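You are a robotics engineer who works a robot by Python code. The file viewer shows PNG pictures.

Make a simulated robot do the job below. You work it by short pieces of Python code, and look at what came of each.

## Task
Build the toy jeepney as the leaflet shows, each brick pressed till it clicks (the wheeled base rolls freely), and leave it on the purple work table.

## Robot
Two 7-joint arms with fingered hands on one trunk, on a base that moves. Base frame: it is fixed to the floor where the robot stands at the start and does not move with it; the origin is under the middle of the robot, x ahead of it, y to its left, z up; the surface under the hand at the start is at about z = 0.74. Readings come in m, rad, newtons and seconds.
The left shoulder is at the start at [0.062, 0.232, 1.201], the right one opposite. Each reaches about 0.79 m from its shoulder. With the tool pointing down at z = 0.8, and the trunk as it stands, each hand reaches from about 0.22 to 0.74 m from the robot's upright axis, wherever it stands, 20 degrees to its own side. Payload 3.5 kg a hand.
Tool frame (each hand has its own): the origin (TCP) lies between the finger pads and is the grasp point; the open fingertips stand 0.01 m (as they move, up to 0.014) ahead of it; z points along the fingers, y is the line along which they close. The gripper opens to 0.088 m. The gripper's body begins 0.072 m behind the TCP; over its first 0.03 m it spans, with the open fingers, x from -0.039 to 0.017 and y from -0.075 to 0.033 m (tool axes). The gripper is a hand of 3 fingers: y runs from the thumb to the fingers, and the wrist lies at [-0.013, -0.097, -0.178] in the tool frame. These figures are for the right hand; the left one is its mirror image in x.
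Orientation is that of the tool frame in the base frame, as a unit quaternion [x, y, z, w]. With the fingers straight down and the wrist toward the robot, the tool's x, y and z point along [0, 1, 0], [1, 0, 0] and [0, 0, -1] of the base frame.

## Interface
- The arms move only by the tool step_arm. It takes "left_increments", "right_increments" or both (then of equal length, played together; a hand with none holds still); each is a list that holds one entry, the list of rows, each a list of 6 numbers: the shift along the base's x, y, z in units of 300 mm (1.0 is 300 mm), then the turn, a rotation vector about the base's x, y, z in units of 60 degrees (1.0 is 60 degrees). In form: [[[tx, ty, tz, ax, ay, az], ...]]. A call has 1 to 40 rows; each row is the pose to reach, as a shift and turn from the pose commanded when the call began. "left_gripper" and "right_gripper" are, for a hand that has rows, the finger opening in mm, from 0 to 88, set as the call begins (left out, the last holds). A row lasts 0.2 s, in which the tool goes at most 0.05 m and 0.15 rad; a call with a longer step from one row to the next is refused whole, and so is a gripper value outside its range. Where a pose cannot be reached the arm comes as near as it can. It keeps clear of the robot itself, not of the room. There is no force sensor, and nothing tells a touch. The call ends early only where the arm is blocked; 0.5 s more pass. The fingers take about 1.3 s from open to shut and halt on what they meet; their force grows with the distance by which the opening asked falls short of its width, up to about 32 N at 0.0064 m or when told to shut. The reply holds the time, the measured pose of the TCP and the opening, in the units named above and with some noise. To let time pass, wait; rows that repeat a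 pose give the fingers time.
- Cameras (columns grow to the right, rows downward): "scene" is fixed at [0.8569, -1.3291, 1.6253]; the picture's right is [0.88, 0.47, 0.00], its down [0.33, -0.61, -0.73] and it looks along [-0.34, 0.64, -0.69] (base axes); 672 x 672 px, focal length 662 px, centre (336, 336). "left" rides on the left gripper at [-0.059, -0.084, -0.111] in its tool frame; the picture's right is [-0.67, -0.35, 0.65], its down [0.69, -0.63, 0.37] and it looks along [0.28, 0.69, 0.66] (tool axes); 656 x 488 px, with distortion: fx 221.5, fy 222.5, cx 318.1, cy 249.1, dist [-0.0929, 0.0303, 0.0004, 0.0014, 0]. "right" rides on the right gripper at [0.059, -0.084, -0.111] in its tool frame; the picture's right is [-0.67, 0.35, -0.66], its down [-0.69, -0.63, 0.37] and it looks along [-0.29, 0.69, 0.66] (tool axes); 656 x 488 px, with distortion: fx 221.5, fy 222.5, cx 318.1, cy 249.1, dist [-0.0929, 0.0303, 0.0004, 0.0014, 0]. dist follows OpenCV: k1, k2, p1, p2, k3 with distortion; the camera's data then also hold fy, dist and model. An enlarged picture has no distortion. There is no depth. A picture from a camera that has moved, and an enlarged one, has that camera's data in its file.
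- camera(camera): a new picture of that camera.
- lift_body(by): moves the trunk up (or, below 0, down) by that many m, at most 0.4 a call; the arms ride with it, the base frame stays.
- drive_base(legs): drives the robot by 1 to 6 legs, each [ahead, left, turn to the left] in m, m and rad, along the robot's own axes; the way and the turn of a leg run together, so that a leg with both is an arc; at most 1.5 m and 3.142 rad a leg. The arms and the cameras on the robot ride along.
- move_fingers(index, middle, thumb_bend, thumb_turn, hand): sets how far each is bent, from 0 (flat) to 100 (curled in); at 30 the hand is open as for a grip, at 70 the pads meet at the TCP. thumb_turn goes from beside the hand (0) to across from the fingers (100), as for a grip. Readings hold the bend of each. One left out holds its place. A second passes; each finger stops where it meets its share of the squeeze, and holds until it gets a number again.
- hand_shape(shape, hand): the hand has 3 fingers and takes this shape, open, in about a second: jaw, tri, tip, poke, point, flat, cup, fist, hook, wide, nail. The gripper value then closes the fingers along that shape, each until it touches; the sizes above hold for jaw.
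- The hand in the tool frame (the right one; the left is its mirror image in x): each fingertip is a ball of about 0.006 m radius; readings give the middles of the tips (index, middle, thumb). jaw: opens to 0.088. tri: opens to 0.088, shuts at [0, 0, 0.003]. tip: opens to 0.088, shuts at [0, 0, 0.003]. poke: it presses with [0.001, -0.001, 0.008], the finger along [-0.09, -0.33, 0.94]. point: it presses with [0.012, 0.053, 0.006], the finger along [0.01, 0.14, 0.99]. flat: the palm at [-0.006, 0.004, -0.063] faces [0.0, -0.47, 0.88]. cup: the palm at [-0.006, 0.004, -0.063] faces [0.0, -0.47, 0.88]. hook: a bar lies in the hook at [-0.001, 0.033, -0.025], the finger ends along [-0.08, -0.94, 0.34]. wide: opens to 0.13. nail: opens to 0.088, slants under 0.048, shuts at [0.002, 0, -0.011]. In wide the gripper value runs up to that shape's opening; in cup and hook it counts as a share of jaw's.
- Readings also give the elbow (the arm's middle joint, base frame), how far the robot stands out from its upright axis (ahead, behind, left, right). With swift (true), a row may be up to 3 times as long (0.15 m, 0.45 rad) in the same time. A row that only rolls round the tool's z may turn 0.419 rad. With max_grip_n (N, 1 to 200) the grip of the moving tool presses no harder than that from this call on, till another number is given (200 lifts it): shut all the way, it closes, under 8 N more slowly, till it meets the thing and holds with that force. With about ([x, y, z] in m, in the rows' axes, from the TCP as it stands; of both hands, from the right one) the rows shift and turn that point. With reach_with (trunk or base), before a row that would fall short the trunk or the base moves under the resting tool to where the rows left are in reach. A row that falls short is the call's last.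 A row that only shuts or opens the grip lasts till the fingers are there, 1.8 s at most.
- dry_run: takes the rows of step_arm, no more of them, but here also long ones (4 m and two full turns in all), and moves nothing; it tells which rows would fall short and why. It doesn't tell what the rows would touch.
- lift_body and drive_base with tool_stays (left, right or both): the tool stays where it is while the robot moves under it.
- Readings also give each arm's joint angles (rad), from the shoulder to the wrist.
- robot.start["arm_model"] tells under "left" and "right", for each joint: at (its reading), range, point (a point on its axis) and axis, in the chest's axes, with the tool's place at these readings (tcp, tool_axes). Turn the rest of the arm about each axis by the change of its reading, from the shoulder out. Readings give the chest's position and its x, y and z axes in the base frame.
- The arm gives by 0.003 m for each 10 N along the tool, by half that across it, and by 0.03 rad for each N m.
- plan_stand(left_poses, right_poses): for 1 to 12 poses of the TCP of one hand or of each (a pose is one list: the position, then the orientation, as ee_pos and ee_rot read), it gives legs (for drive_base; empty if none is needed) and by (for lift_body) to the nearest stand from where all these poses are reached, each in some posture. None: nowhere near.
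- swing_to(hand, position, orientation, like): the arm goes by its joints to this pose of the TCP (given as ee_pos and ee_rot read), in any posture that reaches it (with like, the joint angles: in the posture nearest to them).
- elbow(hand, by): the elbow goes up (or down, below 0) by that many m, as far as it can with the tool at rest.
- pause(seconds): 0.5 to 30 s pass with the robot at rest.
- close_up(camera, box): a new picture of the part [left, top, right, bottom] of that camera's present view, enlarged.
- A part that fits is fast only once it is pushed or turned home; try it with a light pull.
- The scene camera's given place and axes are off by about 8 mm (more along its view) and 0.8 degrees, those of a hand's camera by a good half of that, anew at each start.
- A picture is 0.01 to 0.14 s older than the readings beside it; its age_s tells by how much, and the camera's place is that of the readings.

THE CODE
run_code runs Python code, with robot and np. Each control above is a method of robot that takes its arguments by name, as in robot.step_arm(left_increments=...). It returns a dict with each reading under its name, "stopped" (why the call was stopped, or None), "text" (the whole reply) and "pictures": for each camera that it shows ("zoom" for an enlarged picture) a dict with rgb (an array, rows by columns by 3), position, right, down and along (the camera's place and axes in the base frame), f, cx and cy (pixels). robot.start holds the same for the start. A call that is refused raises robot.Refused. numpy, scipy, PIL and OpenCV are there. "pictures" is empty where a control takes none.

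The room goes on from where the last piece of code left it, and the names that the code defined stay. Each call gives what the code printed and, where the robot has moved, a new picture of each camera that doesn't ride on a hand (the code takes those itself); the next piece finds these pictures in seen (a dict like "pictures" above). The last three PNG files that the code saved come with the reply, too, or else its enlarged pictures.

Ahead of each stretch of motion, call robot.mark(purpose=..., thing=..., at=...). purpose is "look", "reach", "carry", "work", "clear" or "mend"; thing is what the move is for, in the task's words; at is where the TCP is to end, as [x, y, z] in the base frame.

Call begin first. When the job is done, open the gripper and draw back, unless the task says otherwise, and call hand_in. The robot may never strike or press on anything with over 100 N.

Request:
begin()

```text
The code runs in /workdir/runs/start0.
clock: 0.0
left_ee_pos: [0.5591, -0.035, 1.1106]
left_ee_rot: [0.707, 0.707, 0.0, -0.001]
left_grip_width: 0.0877
left_shape: jaw
left_bend: [30.0, 30.0, 30.0, 97.0]
left_fingertips: [[-0.0053, 0.0493, 0.0019], [0.01, 0.0503, 0.0034], [0.0003, -0.0498, 0.0012]]
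left_joint angles: [2.054, 0.567, -1.576, 1.445, -2.19, 1.487, -2.185]
left_elbow: [0.3409, 0.2409, 1.321]
right_ee_pos: [0.383, -0.41, 1.0301]
right_ee_rot: [0.706, 0.708, 0.0, 0.0]
right_grip_width: 0.0873
right_shape: jaw
right_bend: [30.0, 30.0, 30.0, 97.0]
right_fingertips: [[0.0049, 0.0485, 0.0019], [-0.0089, 0.05, 0.0035], [0.0001, -0.0506, 0.0009]]
right_joint angles: [0.108, 2.512, -0.51, 2.265, 1.56, -0.15, 0.895]
right_elbow: [0.0755, -0.4291, 1.4102]
trunk travel left (down, up): [-0.255, 0.2]
robot x, y, heading: [0.0018, 0.0007, -0.002]
stands out: [0.623, 0.23, 0.309, 0.502]
chest position: [0.0049, -0.001, 1.1783]
chest axes: [[0.994, 0.0002, -0.1091], [0.0, 1.0, 0.0014], [0.1091, -0.0014, 0.994]]
at 0 s; pictures: scene
```

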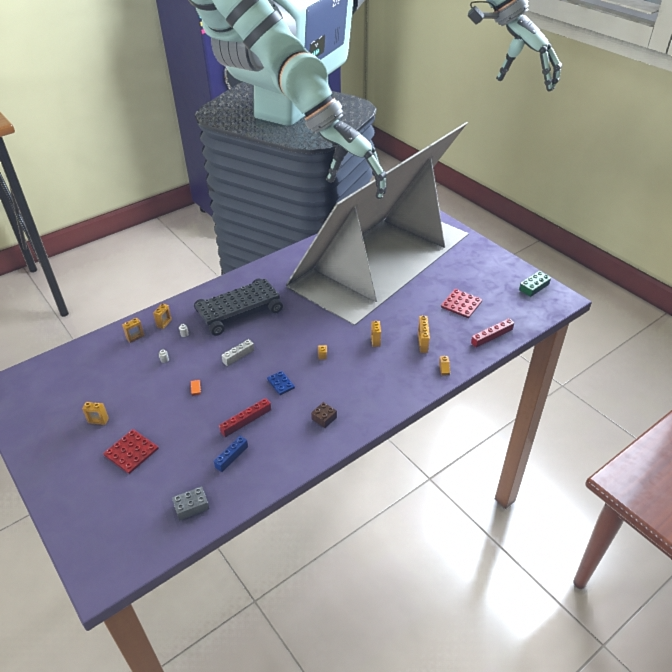

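```python
from PIL import Image
import json
def sv(p,name):
    Image.fromarray(p['rgb']).save(name)
l=robot.camera(camera='left'); r=robot.camera(camera='right')
print(l['text'])
sv(l['pictures']['left'],'l.png'); sv(r['pictures']['right'],'r.png')
for k,v in l['pictures']['left'].items():
    if k!='rgb': print(k,v)
for k,v in r['pictures']['right'].items():
    if k!='rgb': print(k,v)
print(robot.start.keys())
print(robot.start['arm_model'])
```

```text
taken
position [ 0.474  -0.0932  1.2212]
right [-0.35   -0.6692 -0.6555]
down [-0.6281  0.6868 -0.3659]
along [ 0.695   0.2837 -0.6606]
f 221.5
cx 318.1
cy 249.1
fy 222.5
dist [-0.0929  0.0303  0.0004  0.0014  0.    ]
model radial
age_s 0.02
position [ 0.3005 -0.3528  1.1412]
right [ 0.3476 -0.6684  0.6575]
down [-0.629  -0.6863 -0.3652]
along [ 0.6955 -0.2866 -0.659 ]
f 221.5
cx 318.1
cy 249.1
fy 222.5
dist [-0.0929  0.0303  0.0004  0.0014  0.    ]
model radial
age_s 0.018
dict_keys(['stopped', 'text', 'clock', 'left_ee_pos', 'left_ee_rot', 'left_grip_width', 'left_shape', 'left_bend', 'left_fingertips', 'left_joint angles', 'left_elbow', 'right_ee_pos', 'right_ee_rot', 'right_grip_width', 'right_shape', 'right_bend', 'right_fingertips', 'right_joint angles', 'right_elbow', 'trunk travel left (down, up)', 'robot x, y, heading', 'stands out', 'chest position', 'chest axes', 'pictures', 'arm_model'])
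{'left': {'at': [2.0539, 0.56671, -1.57656, 1.44583, -2.19109, 1.4872, -2.18585], 'range': [[-1.15192, 2.96706], [-0.40143, 2.56563], [-2.56563, 2.56563], [0.03491, 2.51327], [-2.86234, 2.86234], [-2.86234, 2.86234], [-3.00197, 3.00197]], 'point': [[0.0369, 0.1747, 0.0007], [0.0545, 0.2335, 0.0285], [0.1315, 0.2443, 0.0744], [0.3181, 0.2419, 0.1766], [0.3729, 0.1634, 0.182], [0.4391, -0.0182, 0.1613], [0.4769, -0.0183, 0.1214]], 'axis': [[0.0006, -0.9558, -0.2942], [-0.4668, -0.2604, 0.8452], [-0.853, -0.1199, -0.508], [0.4654, 0.2659, -0.8442], [-0.3407, 0.9341, 0.1064], [0.1708, 0.5012, 0.8483], [-0.6867, 0.0016, 0.7269]], 'slides': [False, False, False, False, False, False, False], 'tcp': [0.5552, -0.0313, -0.0046], 'tool_axes': [[0.0003, 1.0, -0.0019], [0.9938, -0.0001, 0.1109], [0.1109, -0.0019, -0.9938]]}, 'right': {'at': [0.10856, 2.51101, -0.50911, 2.26509, 1.55998, -0.14992, 0.89605], 'range': [[-1.15192, 2.96706], [-0.40143, 2.56563], [-2.56563, 2.56563], [0.03491, 2.51327], [-2.86234, 2.86234], [-2.86234, 2.86234], [-3.00197, 3.00197]], 'point': [[0.0368, -0.1714, 0.0012], [0.039, -0.2387, 0.0014], [0.0329, -0.292, 0.0741], [0.0452, -0.4268, 0.2383], [0.1285, -0.4378, 0.192], [0.2729, -0.4191, 0.0632], [0.3107, -0.4192, 0.0233]], 'axis': [[-0.0009, -0.9549, 0.2969], [-0.9938, -0.032, -0.1061], [-0.0669, -0.5895, 0.805], [0.4072, 0.7204, 0.5614], [0.7428, 0.0964, -0.6625], [0.8354, -0.5398, 0.1033], [0.6872, -0.0019, -0.7264]], 'slides': [False, False, False, False, False, False, False], 'tcp': [0.389, -0.4069, -0.1027], 'tool_axes': [[-0.0009, 1.0, -0.0035], [0.9937, 0.0013, 0.1117], [0.1117, -0.0034, -0.9937]]}}
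at 0 s; pictures: l.png, r.png
```

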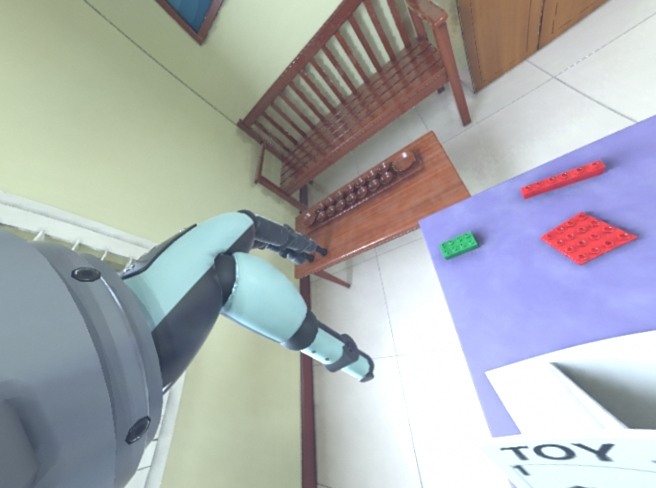

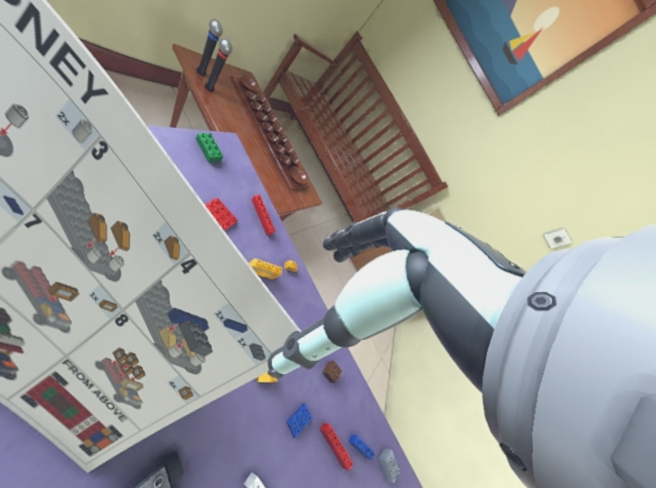

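```python
z=robot.close_up(camera='right',box=[0,100,330,488])
p=z['pictures']['zoom']; print({k:v for k,v in p.items() if k!='rgb'},p['rgb'].shape)
sv(p,'z1.png')
z=robot.close_up(camera='scene',box=[60,260,360,560]); sv(z['pictures']['zoom'],'z2.png')
z=robot.close_up(camera='scene',box=[290,180,590,480]); sv(z['pictures']['zoom'],'z3.png')
```

```text
{'position': array([ 0.3005, -0.3528,  1.1412]), 'right': array([ 0.3476, -0.6684,  0.6575]), 'down': array([-0.629 , -0.6863, -0.3652]), 'along': array([ 0.6955, -0.2866, -0.659 ]), 'f': 261.2, 'cx': 496.7, 'cy': 187.7, 'age_s': 0.018} (489, 656, 3)
at 0 s; pictures: z1.png, z2.png, z3.png
```

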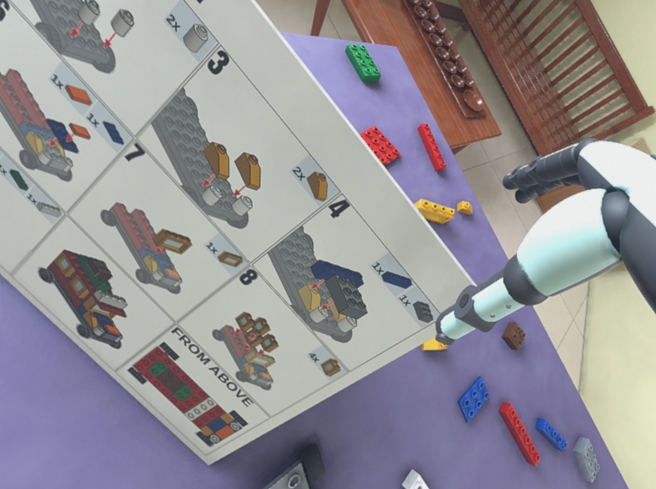

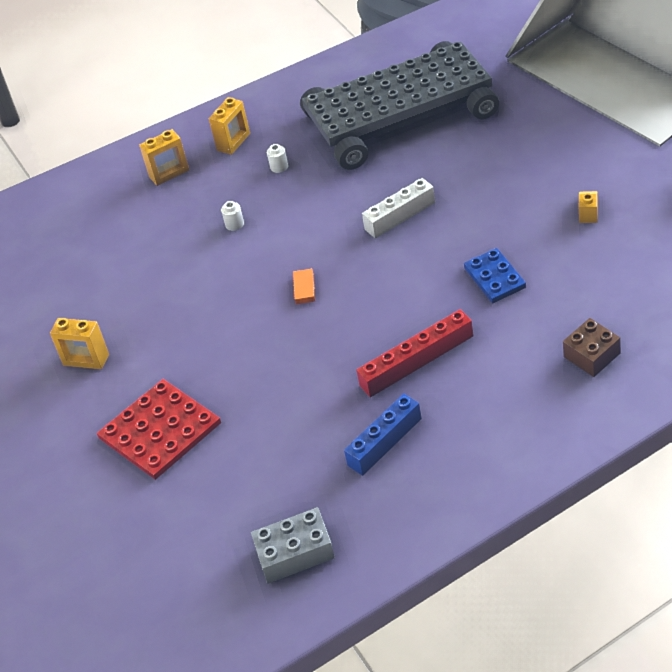

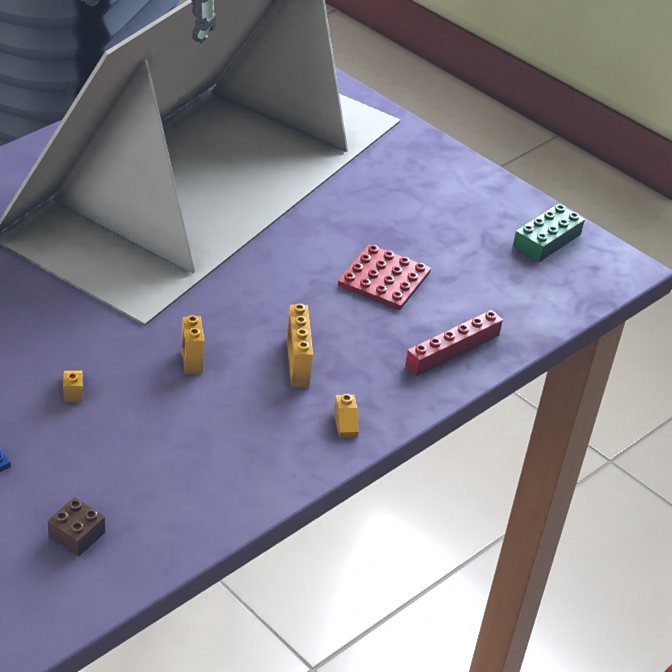

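```python
import cv2
from scipy.spatial.transform import Rotation as R
def ray(p,u,v):
    if 'dist' in p and p['dist'] is not None:
        K=np.array([[p['f'],0,p['cx']],[0,p.get('fy',p['f']),p['cy']],[0,0,1]])
        xy=cv2.undistortPointsIter(np.array([[[u,v]]],float),K,np.array(p['dist'],float),None,None,(3,100,1e-9))[0,0]
    else:
        xy=np.array([(u-p['cx'])/p['f'],(v-p['cy'])/p.get('fy',p['f'])])
    d=xy[0]*np.array(p['right'])+xy[1]*np.array(p['down'])+np.array(p['along'])
    return np.array(p['position']),d/np.linalg.norm(d)
def onz(p,u,v,z):
    o,d=ray(p,u,v); return o+d*(z-o[2])/d[2]
def proj(p,X):
    X=np.atleast_2d(X)-np.array(p['position'])
    x=X@np.array(p['right']); y=X@np.array(p['down']); z=X@np.array(p['along'])
    x=x/z;y=y/z
    if 'dist' in p and p['dist'] is not None:
        k1,k2,p1,p2,k3=p['dist']; r2=x*x+y*y; rad=1+k1*r2+k2*r2**2+k3*r2**3
        x,y=x*rad+2*p1*x*y+p2*(r2+2*x*x), y*rad+p1*(r2+2*y*y)+2*p2*x*y
    return np.stack([p['f']*x+p['cx'],p.get('fy',p['f'])*y+p['cy']],-1)
def tri(obs):
    A=np.zeros((3,3));b=np.zeros(3)
    rs=[ray(*o) for o in obs]
    for o,d in rs:
        M=np.eye(3)-np.outer(d,d);A+=M;b+=M@o
    X=np.linalg.solve(A,b)
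    return X,[np.linalg.norm(np.cross(X-o,d)) for o,d in rs]
S0=robot.start['pictures']['scene']; R0=r['pictures']['right']; L0=l['pictures']['left']
print({k:v for k,v in S0.items() if k!='rgb'})
for n,(u,v) in dict(tableFR=(591,305),tableFL=(85,623),leafBR=(288,287),leafBack=(355,322),leafBack2=(468,234),base=(238,300),green=(535,282),gray=(190,500)).items():
    print(n,onz(S0,u,v,0.74).round(3))
print(tri([(S0,535,279),(R0,209,146),(L0,459,243)]))
print(tri([(S0,461,301),(L0,588,236)]))
print(tri([(S0,281,381),(R0,300,420)]))
print(tri([(S0,288,287),(R0,88,472)]))
print(tri([(S0,466,123),(L0,493,437)]))
for i,b in enumerate([[30,130,200,300],[110,240,280,410],[0,220,150,370]]):
    z=robot.close_up(camera='right',box=b); sv(z['pictures']['zoom'],f'z{i}.png')
```

```text
{'position': array([ 0.8569, -1.3291,  1.6253]), 'right': array([0.8814, 0.4724, 0.    ]), 'down': array([ 0.3253, -0.6069, -0.7252]), 'along': array([-0.3426,  0.6392, -0.6885]), 'f': 662.0, 'cx': 336.0, 'cy': 336.0, 'age_s': 0.04}
tableFR [ 0.832 -0.18   0.74 ]
tableFL [ 0.384 -1.155  0.74 ]
leafBR [ 0.256 -0.423  0.74 ]
leafBack [ 0.431 -0.454  0.74 ]
leafBack2 [ 0.524 -0.06   0.74 ]
base [ 0.188 -0.508  0.74 ]
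green [ 0.71  -0.161  0.74 ]
gray [ 0.391 -0.937  0.74 ]
(array([ 0.69831865, -0.16589392,  0.7445769 ]), [np.float64(0.012016885014622562), np.float64(0.0013901772074469021), np.float64(0.011650872094660305)])
(array([ 0.57881078, -0.29472325,  0.736534  ]), [np.float64(0.014648425892804563), np.float64(0.014648425892804615)])
(array([ 0.3727993 , -0.65962064,  0.73744164]), [np.float64(0.010409675479490114), np.float64(0.010409675479490054)])
(array([ 0.23197916, -0.41150012,  0.72716191]), [np.float64(0.014831513730153163), np.float64(0.014831513730153179)])
(array([ 0.46164507, -0.03922626,  0.9910588 ]), [np.float64(0.013294252688811162), np.float64(0.013294252688811011)])
at 0 s; pictures: z0.png, z1.png, z2.png
```

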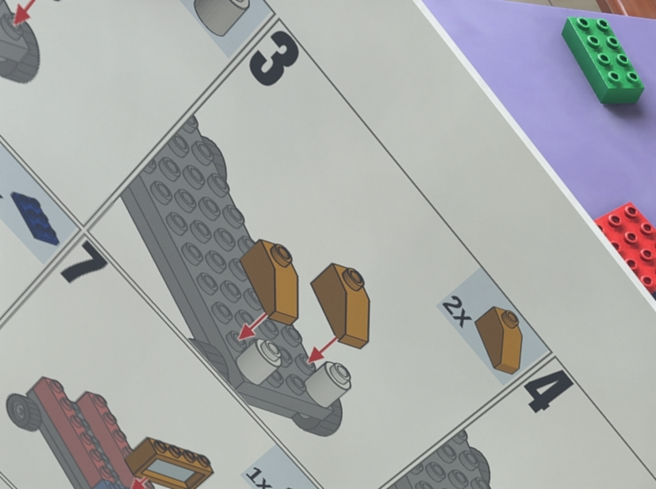

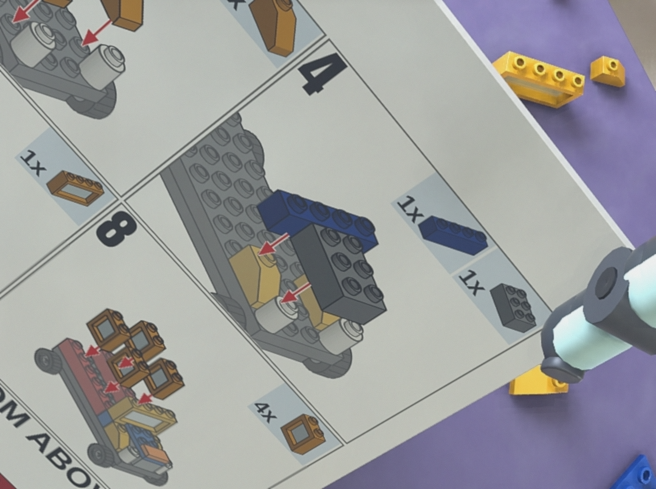

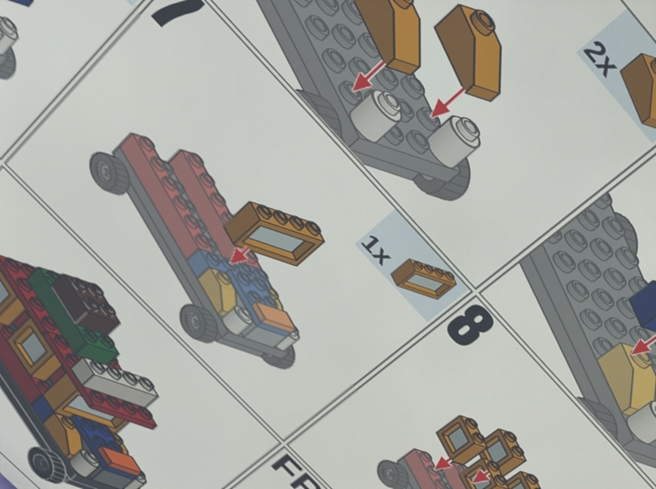

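```python
z=robot.close_up(camera='right',box=[0,100,330,488]); Z=z['pictures']['zoom']
# grid lines directions: horizontal line through panel tops (3,4), vertical lines
def plane_n(p,a,b):
    return np.cross(ray(p,*a)[1],ray(p,*b)[1])
h1=plane_n(Z,(220,43),(358,194)); h2=plane_n(Z,(0,273),(208,464)); h3=plane_n(Z,(257,3),(487,296))
A=np.array([h/np.linalg.norm(h) for h in (h2,h3)]); hd=np.cross(A[0],A[1]); hd/=np.linalg.norm(hd); print(hd)
v1=plane_n(Z,(220,43),(65,215)); v2=plane_n(Z,(440,345),(210,464));
vd=np.cross(v1,v2); vd/=np.linalg.norm(vd); print(vd, hd@vd)
print(onz(Z,208,464,0.742))
for uv in [(0,372),(220,283),(443,213),(591,305),(85,623),(0,455)]: print(uv,onz(S0,*uv,0.74).round(3))
try:
    z=robot.close_up(camera='right',box=[-150,50,100,350]); sv(z['pictures']['zoom'],'z0.png')
except Exception as e: print(e)
```

```text
[-0.2123973  -0.97716762  0.00555339]
[-0.46650419  0.12046406 -0.8762775 ] -0.0234956681291543
[ 0.22073843 -0.41448184  0.742     ]
(0, 372) [-0.082 -0.883  0.74 ]
(220, 283) [ 0.122 -0.48   0.74 ]
(443, 213) [ 0.44  -0.005  0.74 ]
(591, 305) [ 0.832 -0.18   0.74 ]
(85, 623) [ 0.384 -1.155  0.74 ]
(0, 455) [ 0.066 -1.015  0.74 ]
-150 is not a number from 0 to 656
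at 0 s; pictures: 010_zoom.png
```

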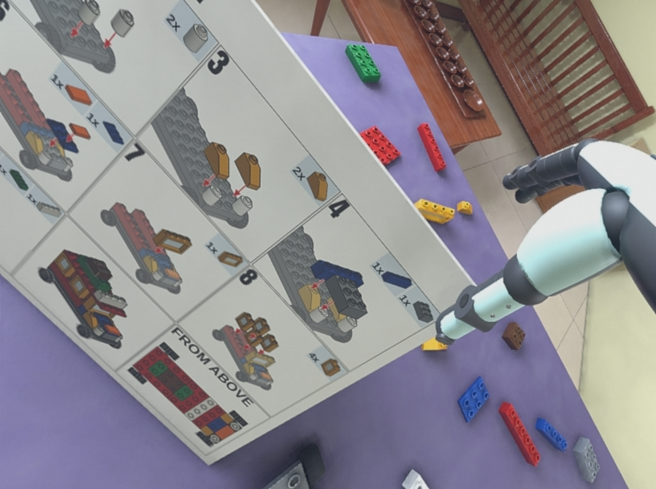

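```python
def Rq(q): return R.from_quat(q).as_matrix()
CAMT={'right':dict(pos=np.array([0.059,-0.084,-0.111])),'left':dict(pos=np.array([-0.059,-0.084,-0.111]))}
st=robot.start
for h,p in (('right',R0),('left',L0)):
    Rt=Rq(st[h+'_ee_rot']); t=np.array(st[h+'_ee_pos'])
    M=np.array([p['right'],p['down'],p['along']]).T
    CAMT[h]['R']=Rt.T@M; CAMT[h]['pos']=Rt.T@(p['position']-t)
    print(h,CAMT[h])
def vcam(h,t,Rt):
    M=Rt@CAMT[h]['R']
    return dict(position=t+Rt@CAMT[h]['pos'],right=M[:,0],down=M[:,1],along=M[:,2],f=221.5,fy=222.5,cx=318.1,cy=249.1,dist=R0['dist'])
RD=np.array([[0,1,0],[1,0,0],[0,0,-1.]]).T
def Rz(a): return R.from_euler('z',a,degrees=True).as_matrix()
LBR=np.array([0.221,-0.414,0.742]); Lh=np.array([0.212,0.977,0]); Lu=np.array([0.4665,-0.11,0.877])
cs=np.array([LBR+Lh*a+Lu*b for a in (0,0.2,0.4) for b in (0,0.25)])
print(proj(R0,cs).round())
for t,yaw in [((0.33,-0.25,1.06),0),((0.30,-0.25,1.05),0),((0.30,-0.28,1.05),15),((0.30,-0.3,1.05),25)]:
    Rt=Rz(yaw)@RD; c=vcam('right',np.array(t),Rt)
    print(t,yaw,proj(c,cs).round().tolist())
    rv=R.from_matrix(Rt@Rq(st['right_ee_rot']).T).as_rotvec()
    print(robot.dry_run(right_increments=[[list((np.array(t)-st['right_ee_pos'])/0.3)+list(rv/np.radians(60))]])['text'])
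```

```text
right {'pos': array([ 0.05743315, -0.08233786, -0.1111    ]), 'R': array([[-0.66938063, -0.68451791, -0.28856632],
       [ 0.34570781, -0.63093892,  0.69468647],
       [-0.6575    ,  0.3652    ,  0.659     ]])}
left {'pos': array([-0.05804359, -0.08525641, -0.11056173]), 'R': array([[-0.67012684,  0.68628115,  0.28276604],
       [-0.34907316, -0.62758115,  0.69593396],
       [ 0.6550472 ,  0.3677591 ,  0.66001693]])}
[[   87.   471.]
 [  260.   380.]
 [ -105.   339.]
 [   87.   167.]
 [-1039.    12.]
 [-1091.  -864.]]
(0.33, -0.25, 1.06) 0 [[228.0, 455.0], [365.0, 398.0], [140.0, 363.0], [268.0, 276.0], [37.0, 252.0], [155.0, 125.0]]
right hand would fall short: row 1 (row 1: joint 2, 4 at its end (1 is at the shoulder); short by 0.081 m and 0.0 rad; the last pose is in reach with the trunk moved by -0.1 m; with reach_with the robot looks for a place from which the rows are in reach)
right fingertips at the last pose, as now bent (base frame): [[0.378, -0.244, 1.061], [0.379, -0.258, 1.06], [0.279, -0.249, 1.061]]
(0.3, -0.25, 1.05) 0 [[242.0, 434.0], [376.0, 375.0], [158.0, 344.0], [285.0, 255.0], [64.0, 236.0], [179.0, 112.0]]
right hand would fall short: row 1 (row 1: joint 2, 4 at its end (1 is at the shoulder); short by 0.105 m and 0.0 rad; the last pose is in reach with the trunk moved by -0.15 m; with reach_with the robot looks for a place from which the rows are in reach)
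right fingertips at the last pose, as now bent (base frame): [[0.348, -0.244, 1.051], [0.349, -0.258, 1.05], [0.249, -0.249, 1.051]]
(0.3, -0.28, 1.05) 15 [[200.0, 443.0], [356.0, 401.0], [146.0, 319.0], [282.0, 247.0], [100.0, 203.0], [218.0, 109.0]]
right hand would fall short: row 1 (row 1: joint 2, 4 at its end (1 is at the shoulder); short by 0.074 m and 0.122 rad; the last pose is in reach with the trunk moved by -0.15 m; with reach_with the robot looks for a place from which the rows are in reach)
right fingertips at the last pose, as now bent (base frame): [[0.345, -0.261, 1.051], [0.35, -0.274, 1.05], [0.251, -0.292, 1.051]]
(0.3, -0.3, 1.05) 25 [[173.0, 439.0], [340.0, 412.0], [146.0, 300.0], [284.0, 241.0], [128.0, 188.0], [244.0, 113.0]]
right hand would fall short: row 1 (row 1: joint 2, 4 at its end (1 is at the shoulder); short by 0.047 m and 0.14 rad; the last pose is in reach with the trunk moved by -0.1 m; with reach_with the robot looks for a place from which the rows are in reach)
right fingertips at the last pose, as now bent (base frame): [[0.341, -0.273, 1.051], [0.348, -0.286, 1.05], [0.254, -0.32, 1.051]]
at 0 s; pictures: scene
```

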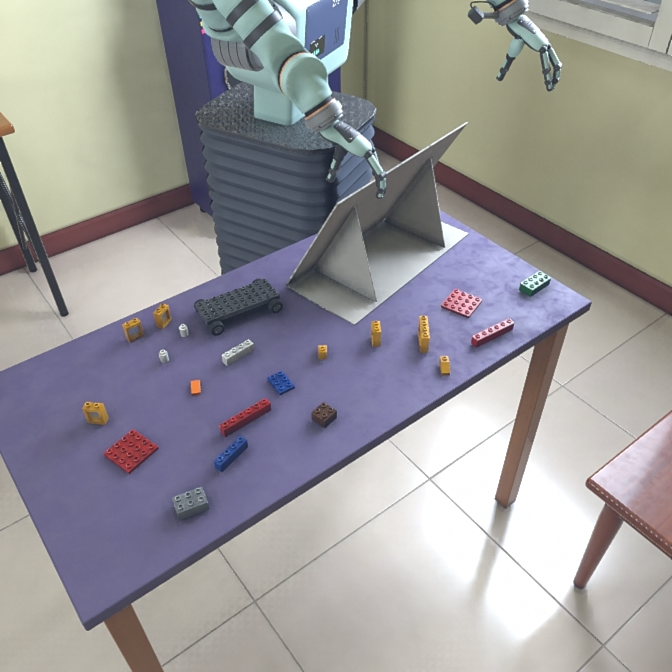

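```python
for t,yaw in [((0.36,-0.08,1.08),-30),((0.33,-0.08,1.08),-40),((0.35,-0.12,1.08),-30),((0.33,-0.15,1.08),-20),((0.36,-0.14,1.09),-45)]:
    Rt=Rz(yaw)@RD; c=vcam('left',np.array(t),Rt)
    print(t,yaw,c['position'].round(3),proj(c,cs).round().tolist())
    rv=R.from_matrix(Rt@Rq(st['left_ee_rot']).T).as_rotvec()
    print(robot.dry_run(left_increments=[[list((np.array(t)-st['left_ee_pos'])/0.3)+list(rv/np.radians(60))]])['text'])
eD=np.array([0.9,-0.43,0]);eD/=np.linalg.norm(eD); eS=np.array([-eD[1],eD[0],0])
P0=dict(base=(238,298),win1=(133,323),win2=(162,310),win3=(95,406),win4=(376,326),rnd1=(183,326),rnd2=(163,352),white=(238,348),tile=(196,386),bplate=(281,381),red1=(245,413),blue=(231,450),gray=(190,497),rpl1=(131,450),brown=(324,410),slope1=(322,348),slope2=(445,361),shield=(424,327),rpl2=(461,301),red2=(492,328),green=(535,279))
for k,uv in P0.items():
    X=onz(S0,*uv,0.755); print(k,X.round(3),'s',(X@eS).round(3),'d',(X@eD).round(3))
print(onz(S0,205,212,0),onz(S0,222,275,0))
z=robot.close_up(camera='scene',box=[180,245,300,365]); sv(z['pictures']['zoom'],'z2.png'); ZB=z['pictures']['zoom']
```

```text
(0.36, -0.08, 1.08) -30 [ 0.257 -0.088  1.191] [[632.0, 162.0], [522.0, 36.0], [545.0, 279.0], [431.0, 179.0], [470.0, 387.0], [342.0, 318.0]]
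every row is in reach
left fingertips at the last pose, as now bent (base frame): [[0.399, -0.107, 1.08], [0.407, -0.095, 1.079], [0.316, -0.053, 1.081]]
(0.33, -0.08, 1.08) -40 [ 0.227 -0.07   1.191] [[540.0, 163.0], [437.0, 74.0], [502.0, 264.0], [387.0, 187.0], [457.0, 376.0], [325.0, 322.0]]
every row is in reach
left fingertips at the last pose, as now bent (base frame): [[0.363, -0.114, 1.08], [0.373, -0.103, 1.079], [0.291, -0.046, 1.081]]
(0.35, -0.12, 1.08) -30 [ 0.247 -0.128  1.191] [[609.0, 188.0], [499.0, 69.0], [528.0, 301.0], [412.0, 208.0], [454.0, 407.0], [324.0, 344.0]]
every row is in reach
left fingertips at the last pose, as now bent (base frame): [[0.389, -0.147, 1.08], [0.397, -0.135, 1.079], [0.306, -0.093, 1.081]]
(0.33, -0.15, 1.08) -20 [ 0.23  -0.175  1.191] [[631.0, 222.0], [526.0, 81.0], [512.0, 325.0], [404.0, 224.0], [420.0, 408.0], [303.0, 339.0]]
every row is in reach
left fingertips at the last pose, as now bent (base frame): [[0.373, -0.17, 1.08], [0.379, -0.157, 1.079], [0.282, -0.131, 1.081]]
(0.36, -0.14, 1.09) -45 [ 0.259 -0.121  1.201] [[543.0, 189.0], [437.0, 107.0], [517.0, 298.0], [395.0, 231.0], [483.0, 426.0], [338.0, 386.0]]
every row is in reach
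left fingertips at the last pose, as now bent (base frame): [[0.39, -0.176, 1.09], [0.401, -0.167, 1.089], [0.324, -0.103, 1.091]]
base [ 0.195 -0.516  0.755] s -0.382 d 0.399
win1 [ 0.058 -0.676  0.755] s -0.585 d 0.343
win2 [ 0.083 -0.619  0.755] s -0.522 d 0.341
win3 [ 0.141 -0.871  0.755] s -0.725 d 0.503
win4 [ 0.479 -0.46   0.755] s -0.208 d 0.63
rnd1 [ 0.149 -0.637  0.755] s -0.51 d 0.409
rnd2 [ 0.16  -0.711  0.755] s -0.573 d 0.451
white [ 0.277 -0.637  0.755] s -0.455 d 0.525
tile [ 0.266 -0.751  0.755] s -0.563 d 0.564
bplate [ 0.392 -0.67   0.755] s -0.435 d 0.643
red1 [ 0.377 -0.762  0.755] s -0.525 d 0.669
blue [ 0.401 -0.837  0.755] s -0.583 d 0.722
gray [ 0.396 -0.939  0.755] s -0.677 d 0.762
rpl1 [ 0.258 -0.914  0.755] s -0.713 d 0.627
brown [ 0.493 -0.693  0.755] s -0.413 d 0.743
slope1 [ 0.416 -0.562  0.755] s -0.328 d 0.618
slope2 [ 0.632 -0.485  0.755] s -0.166 d 0.779
shield [ 0.562 -0.418  0.755] s -0.135 d 0.688
rpl2 [ 0.598 -0.311  0.755] s -0.023 d 0.674
red2 [ 0.679 -0.359  0.755] s -0.031 d 0.767
green [ 0.71  -0.17   0.755] s 0.152 d 0.714
[-0.84276371  0.61009611  0.        ] [-0.51396885  0.27553729  0.        ]
at 0 s; pictures: scene, z2.png
```

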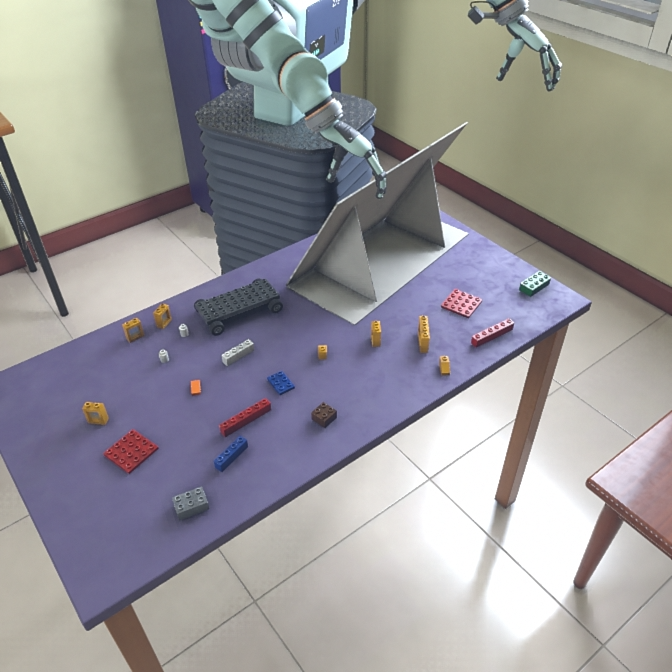

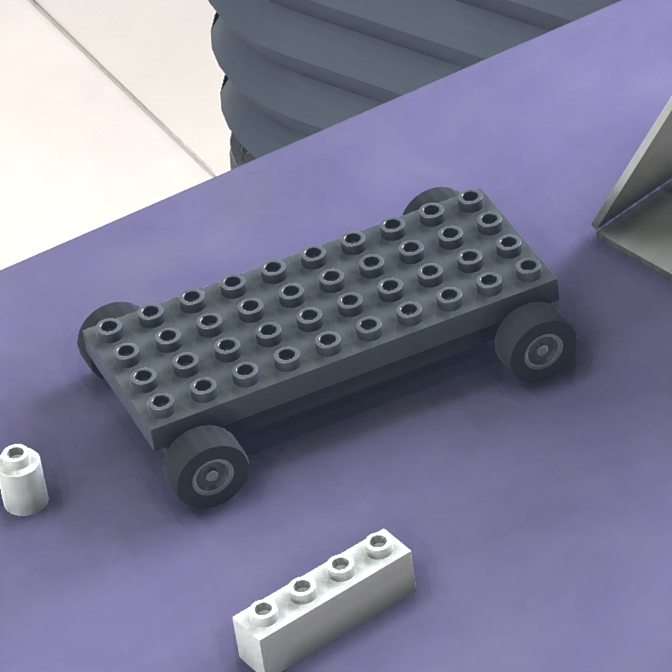

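```python
from scipy.spatial.transform import Slerp
LAST=dict(robot.start)
CMD={h:[np.array(st[h+'_ee_pos']),Rq(st[h+'_ee_rot'])] for h in ('left','right')}
def upd(res):
    for k,v in res.items():
        if k!='pictures': LAST[k]=v
    if res.get('stopped'): print('STOPPED:',res['stopped'])
    return res
def meas(h): return np.array(LAST[h+'_ee_pos']),Rq(LAST[h+'_ee_rot'])
def sync(*hs):
    for h in hs or ('left','right'): CMD[h]=list(meas(h))
def plan(p0,R0_,wps,v=0.04,w=0.12,nmin=1,ease=True):
    # wps: list of (pos,R); constant-speed polyline with eased ends and rounded corners
    P=[np.array(p0,float)]+[np.array(p,float) for p,_ in wps]; Rs=[R0_]+[r_ for _,r_ in wps]
    c=[max(np.linalg.norm(P[i+1]-P[i])/v,R.from_matrix(Rs[i+1]@Rs[i].T).magnitude()/w,1e-4) for i in range(len(wps))]
    T=np.r_[0,np.cumsum(c)]; tot=T[-1]; sl=Slerp(T,R.from_matrix(np.array(Rs)))
    n=max(nmin,int(np.ceil(tot+(1.5 if ease and tot>1.5 else 0))))
    wts=np.ones(n)
    if ease and n>=4: wts[0]=0.55; wts[-2]=0.75; wts[-1]=0.3
    ts=np.minimum(np.cumsum(wts)/wts.sum()*tot,tot)
    return [(np.array([np.interp(t,T,[p[k] for p in P]) for k in range(3)]),sl(t).as_matrix()) for t in ts]
def rows(h,poses):
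    p0,R0_=CMD[h]
    return [[float(x) for x in np.r_[(p-p0)/0.3,R.from_matrix(Rm@R0_.T).as_rotvec()/np.radians(60)]] for p,Rm in poses]
def go(h,wps,grip=None,v=0.04,w=0.12,nmin=1,ease=True,hold=0,**kw):
    ps=plan(*CMD[h],wps,v,w,nmin,ease); ps+= [ps[-1]]*hold
    res=None
    while ps:
        a={h+'_increments':[rows(h,ps[:40])]}
        if grip is not None: a[h+'_gripper']=float(grip); grip=None
        res=upd(robot.step_arm(**a,**kw)); CMD[h]=[ps[:40][-1][0].copy(),ps[:40][-1][1].copy()]; ps=ps[40:]
        if res.get('stopped'): print(res['text']); break
    p,Rm=meas(h)
    print(h,'at',p.round(4),'err mm',((p-CMD[h][0])*1000).round(1),'deg',np.degrees(R.from_matrix(Rm@CMD[h][1].T).as_rotvec()).round(2),'grip',LAST[h+'_grip_width'])
    return res
def dry(h,wps,**kw):
    t=robot.dry_run(**{h+'_increments':[rows(h,wps)]},**kw)['text']; return t.split('\n')[0]
def cam(h,name=None):
    p=robot.camera(camera=h)['pictures'][h]
    if name: sv(p,name)
    return p
def zoom(h,box,name=None):
    p=robot.close_up(camera=h,box=[float(b) for b in box])['pictures']['zoom']
    if name: sv(p,name)
    return p
robot.mark(purpose='look',thing='leaflet',at=[0.36,-0.07,1.09])
res=go('left',[((0.36,-0.07,1.09),Rz(-27)@RD)])
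print(res['text'])
L1=cam('left','l.png')
```

```text
left at [ 0.3597 -0.069   1.0919] err mm [-0.3  1.   1.9] deg [-0.26 -0.02 -0.07] grip 0.0877
clock: 2.4
left_ee_pos: [0.3597, -0.069, 1.0919]
left_ee_rot: [0.853, 0.522, -0.001, 0.002]
left_grip_width: 0.0877
left_shape: jaw
left_bend: [30.0, 30.0, 30.0, 97.0]
left_fingertips: [[-0.0053, 0.0493, 0.0019], [0.01, 0.0503, 0.0034], [0.0003, -0.0498, 0.0012]]
left_joint angles: [2.1, 0.658, -1.452, 2.149, -2.274, 1.457, -1.953]
left_elbow: [0.3276, 0.2637, 1.3417]
right_ee_pos: [0.3829, -0.4098, 1.0299]
right_ee_rot: [0.706, 0.708, -0.001, 0.0]
right_grip_width: 0.0874
right_shape: jaw
right_bend: [30.0, 30.0, 30.0, 97.0]
right_fingertips: [[0.0049, 0.0485, 0.0019], [-0.0089, 0.05, 0.0035], [0.0001, -0.0506, 0.0009]]
right_joint angles: [0.103, 2.508, -0.504, 2.262, 1.559, -0.152, 0.899]
right_elbow: [0.0793, -0.4297, 1.4103]
left joints allow a turn about the tool's z of: [0.873, -5.585]
trunk travel left (down, up): [-0.255, 0.2]
robot x, y, heading: [0.0018, 0.0007, -0.002]
stands out: [0.447, 0.23, 0.326, 0.502]
chest position: [0.0051, -0.003, 1.1788]
chest axes: [[0.9941, 0.0002, -0.1083], [0.0, 1.0, 0.0014], [0.1083, -0.0014, 0.9941]]
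at 2 s; pictures: scene, l.png
```

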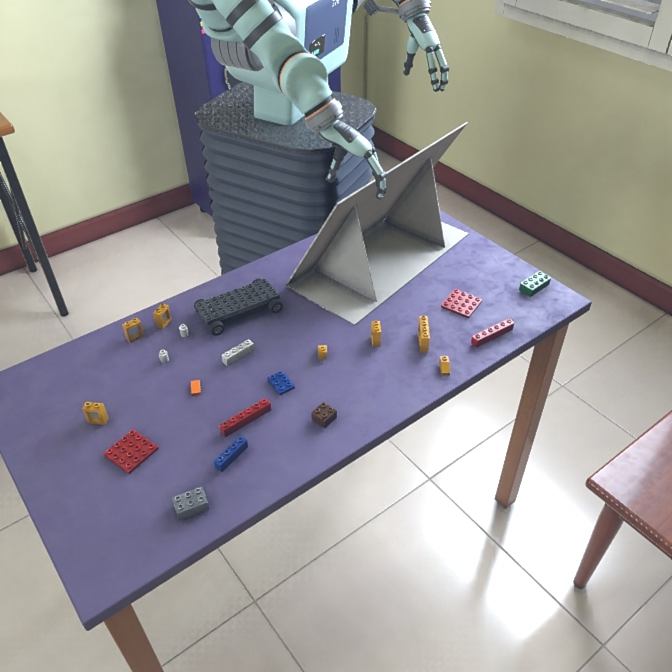

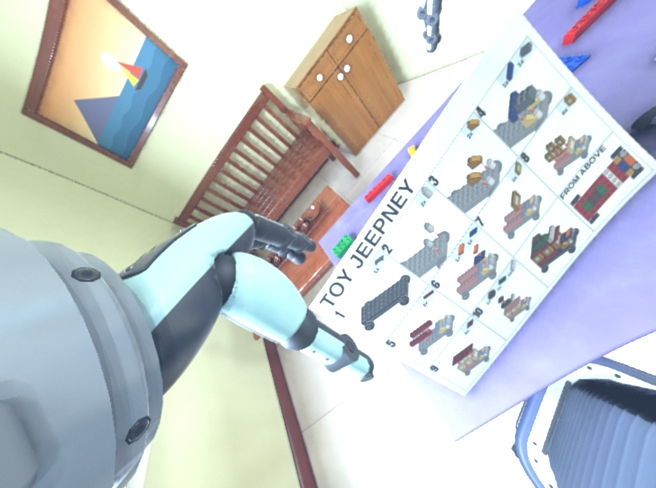

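```python
def rectify(p,O,ex,ey,w,h,ppm):
    us,vs=np.meshgrid((np.arange(int(w*ppm))+.5)/ppm,(np.arange(int(h*ppm))+.5)/ppm)
    X=O+us[...,None]*ex+vs[...,None]*ey
    uv=proj(p,X.reshape(-1,3)).reshape(us.shape+(2,)).astype(np.float32)
    return cv2.remap(p['rgb'],uv[...,0],uv[...,1],cv2.INTER_CUBIC)
Ln=np.cross(Lu,Lh); Lu=np.cross(Lh,Ln); Lu/=np.linalg.norm(Lu); Lh=Lh/np.linalg.norm(Lh)
Zl=zoom('left',[310,20,656,410])
im=rectify(Zl,LBR+Lh*0.44+Lu*0.33,-Lh,-Lu,0.48,0.36,2500); Image.fromarray(im).save('z1.png')
```

```text
at 2 s; pictures: z1.png
```

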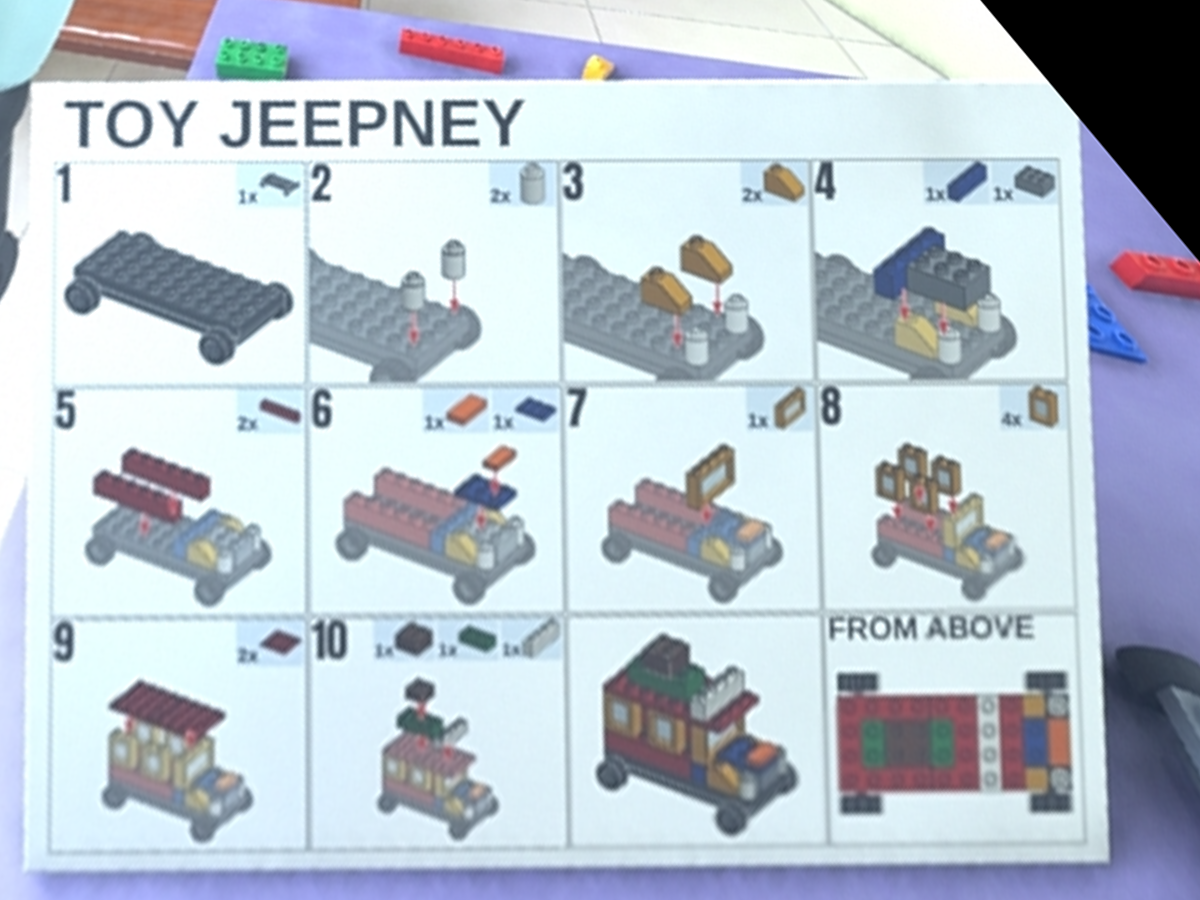

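```python
O_=LBR+Lh*0.44+Lu*0.33
def panel(h,P,x0,y0,x1,y1,ppm=7000):
    O=O_-Lh*x0/2500-Lu*y0/2500; w=(x1-x0)/2500; hh=(y1-y0)/2500
    c=proj(P,np.array([O,O-Lh*w,O-Lu*hh,O-Lh*w-Lu*hh]))
    b=[max(0,c[:,0].min()),max(0,c[:,1].min()),min(656,c[:,0].max()),min(488,c[:,1].max())]
    z=zoom(h,b); return rectify(z,O,-Lh,-Lu,w,hh,ppm)
def sheet(ims,name,cols=2):
    H=max(i.shape[0] for i in ims); W=max(i.shape[1] for i in ims); n=(len(ims)+cols-1)//cols
    out=np.zeros((H*n,W*cols,3),np.uint8)
    for k,i in enumerate(ims): out[(k//cols)*H:(k//cols)*H+i.shape[0],(k%cols)*W:(k%cols)*W+i.shape[1]]=i
    Image.fromarray(out).save(name)
def pb(c,r_): return (50+255*c,158+228*r_,50+255*c+262,158+228*r_+232)
sheet([panel('left',L1,*pb(c,0)) for c in range(4)],'z0.png')
sheet([panel('left',L1,*pb(c,1)) for c in range(4)],'z1.png')
sheet([panel('left',L1,*pb(c,2)) for c in range(4)],'z2.png')
```

```text
at 2 s; pictures: z0.png, z1.png, z2.png
```

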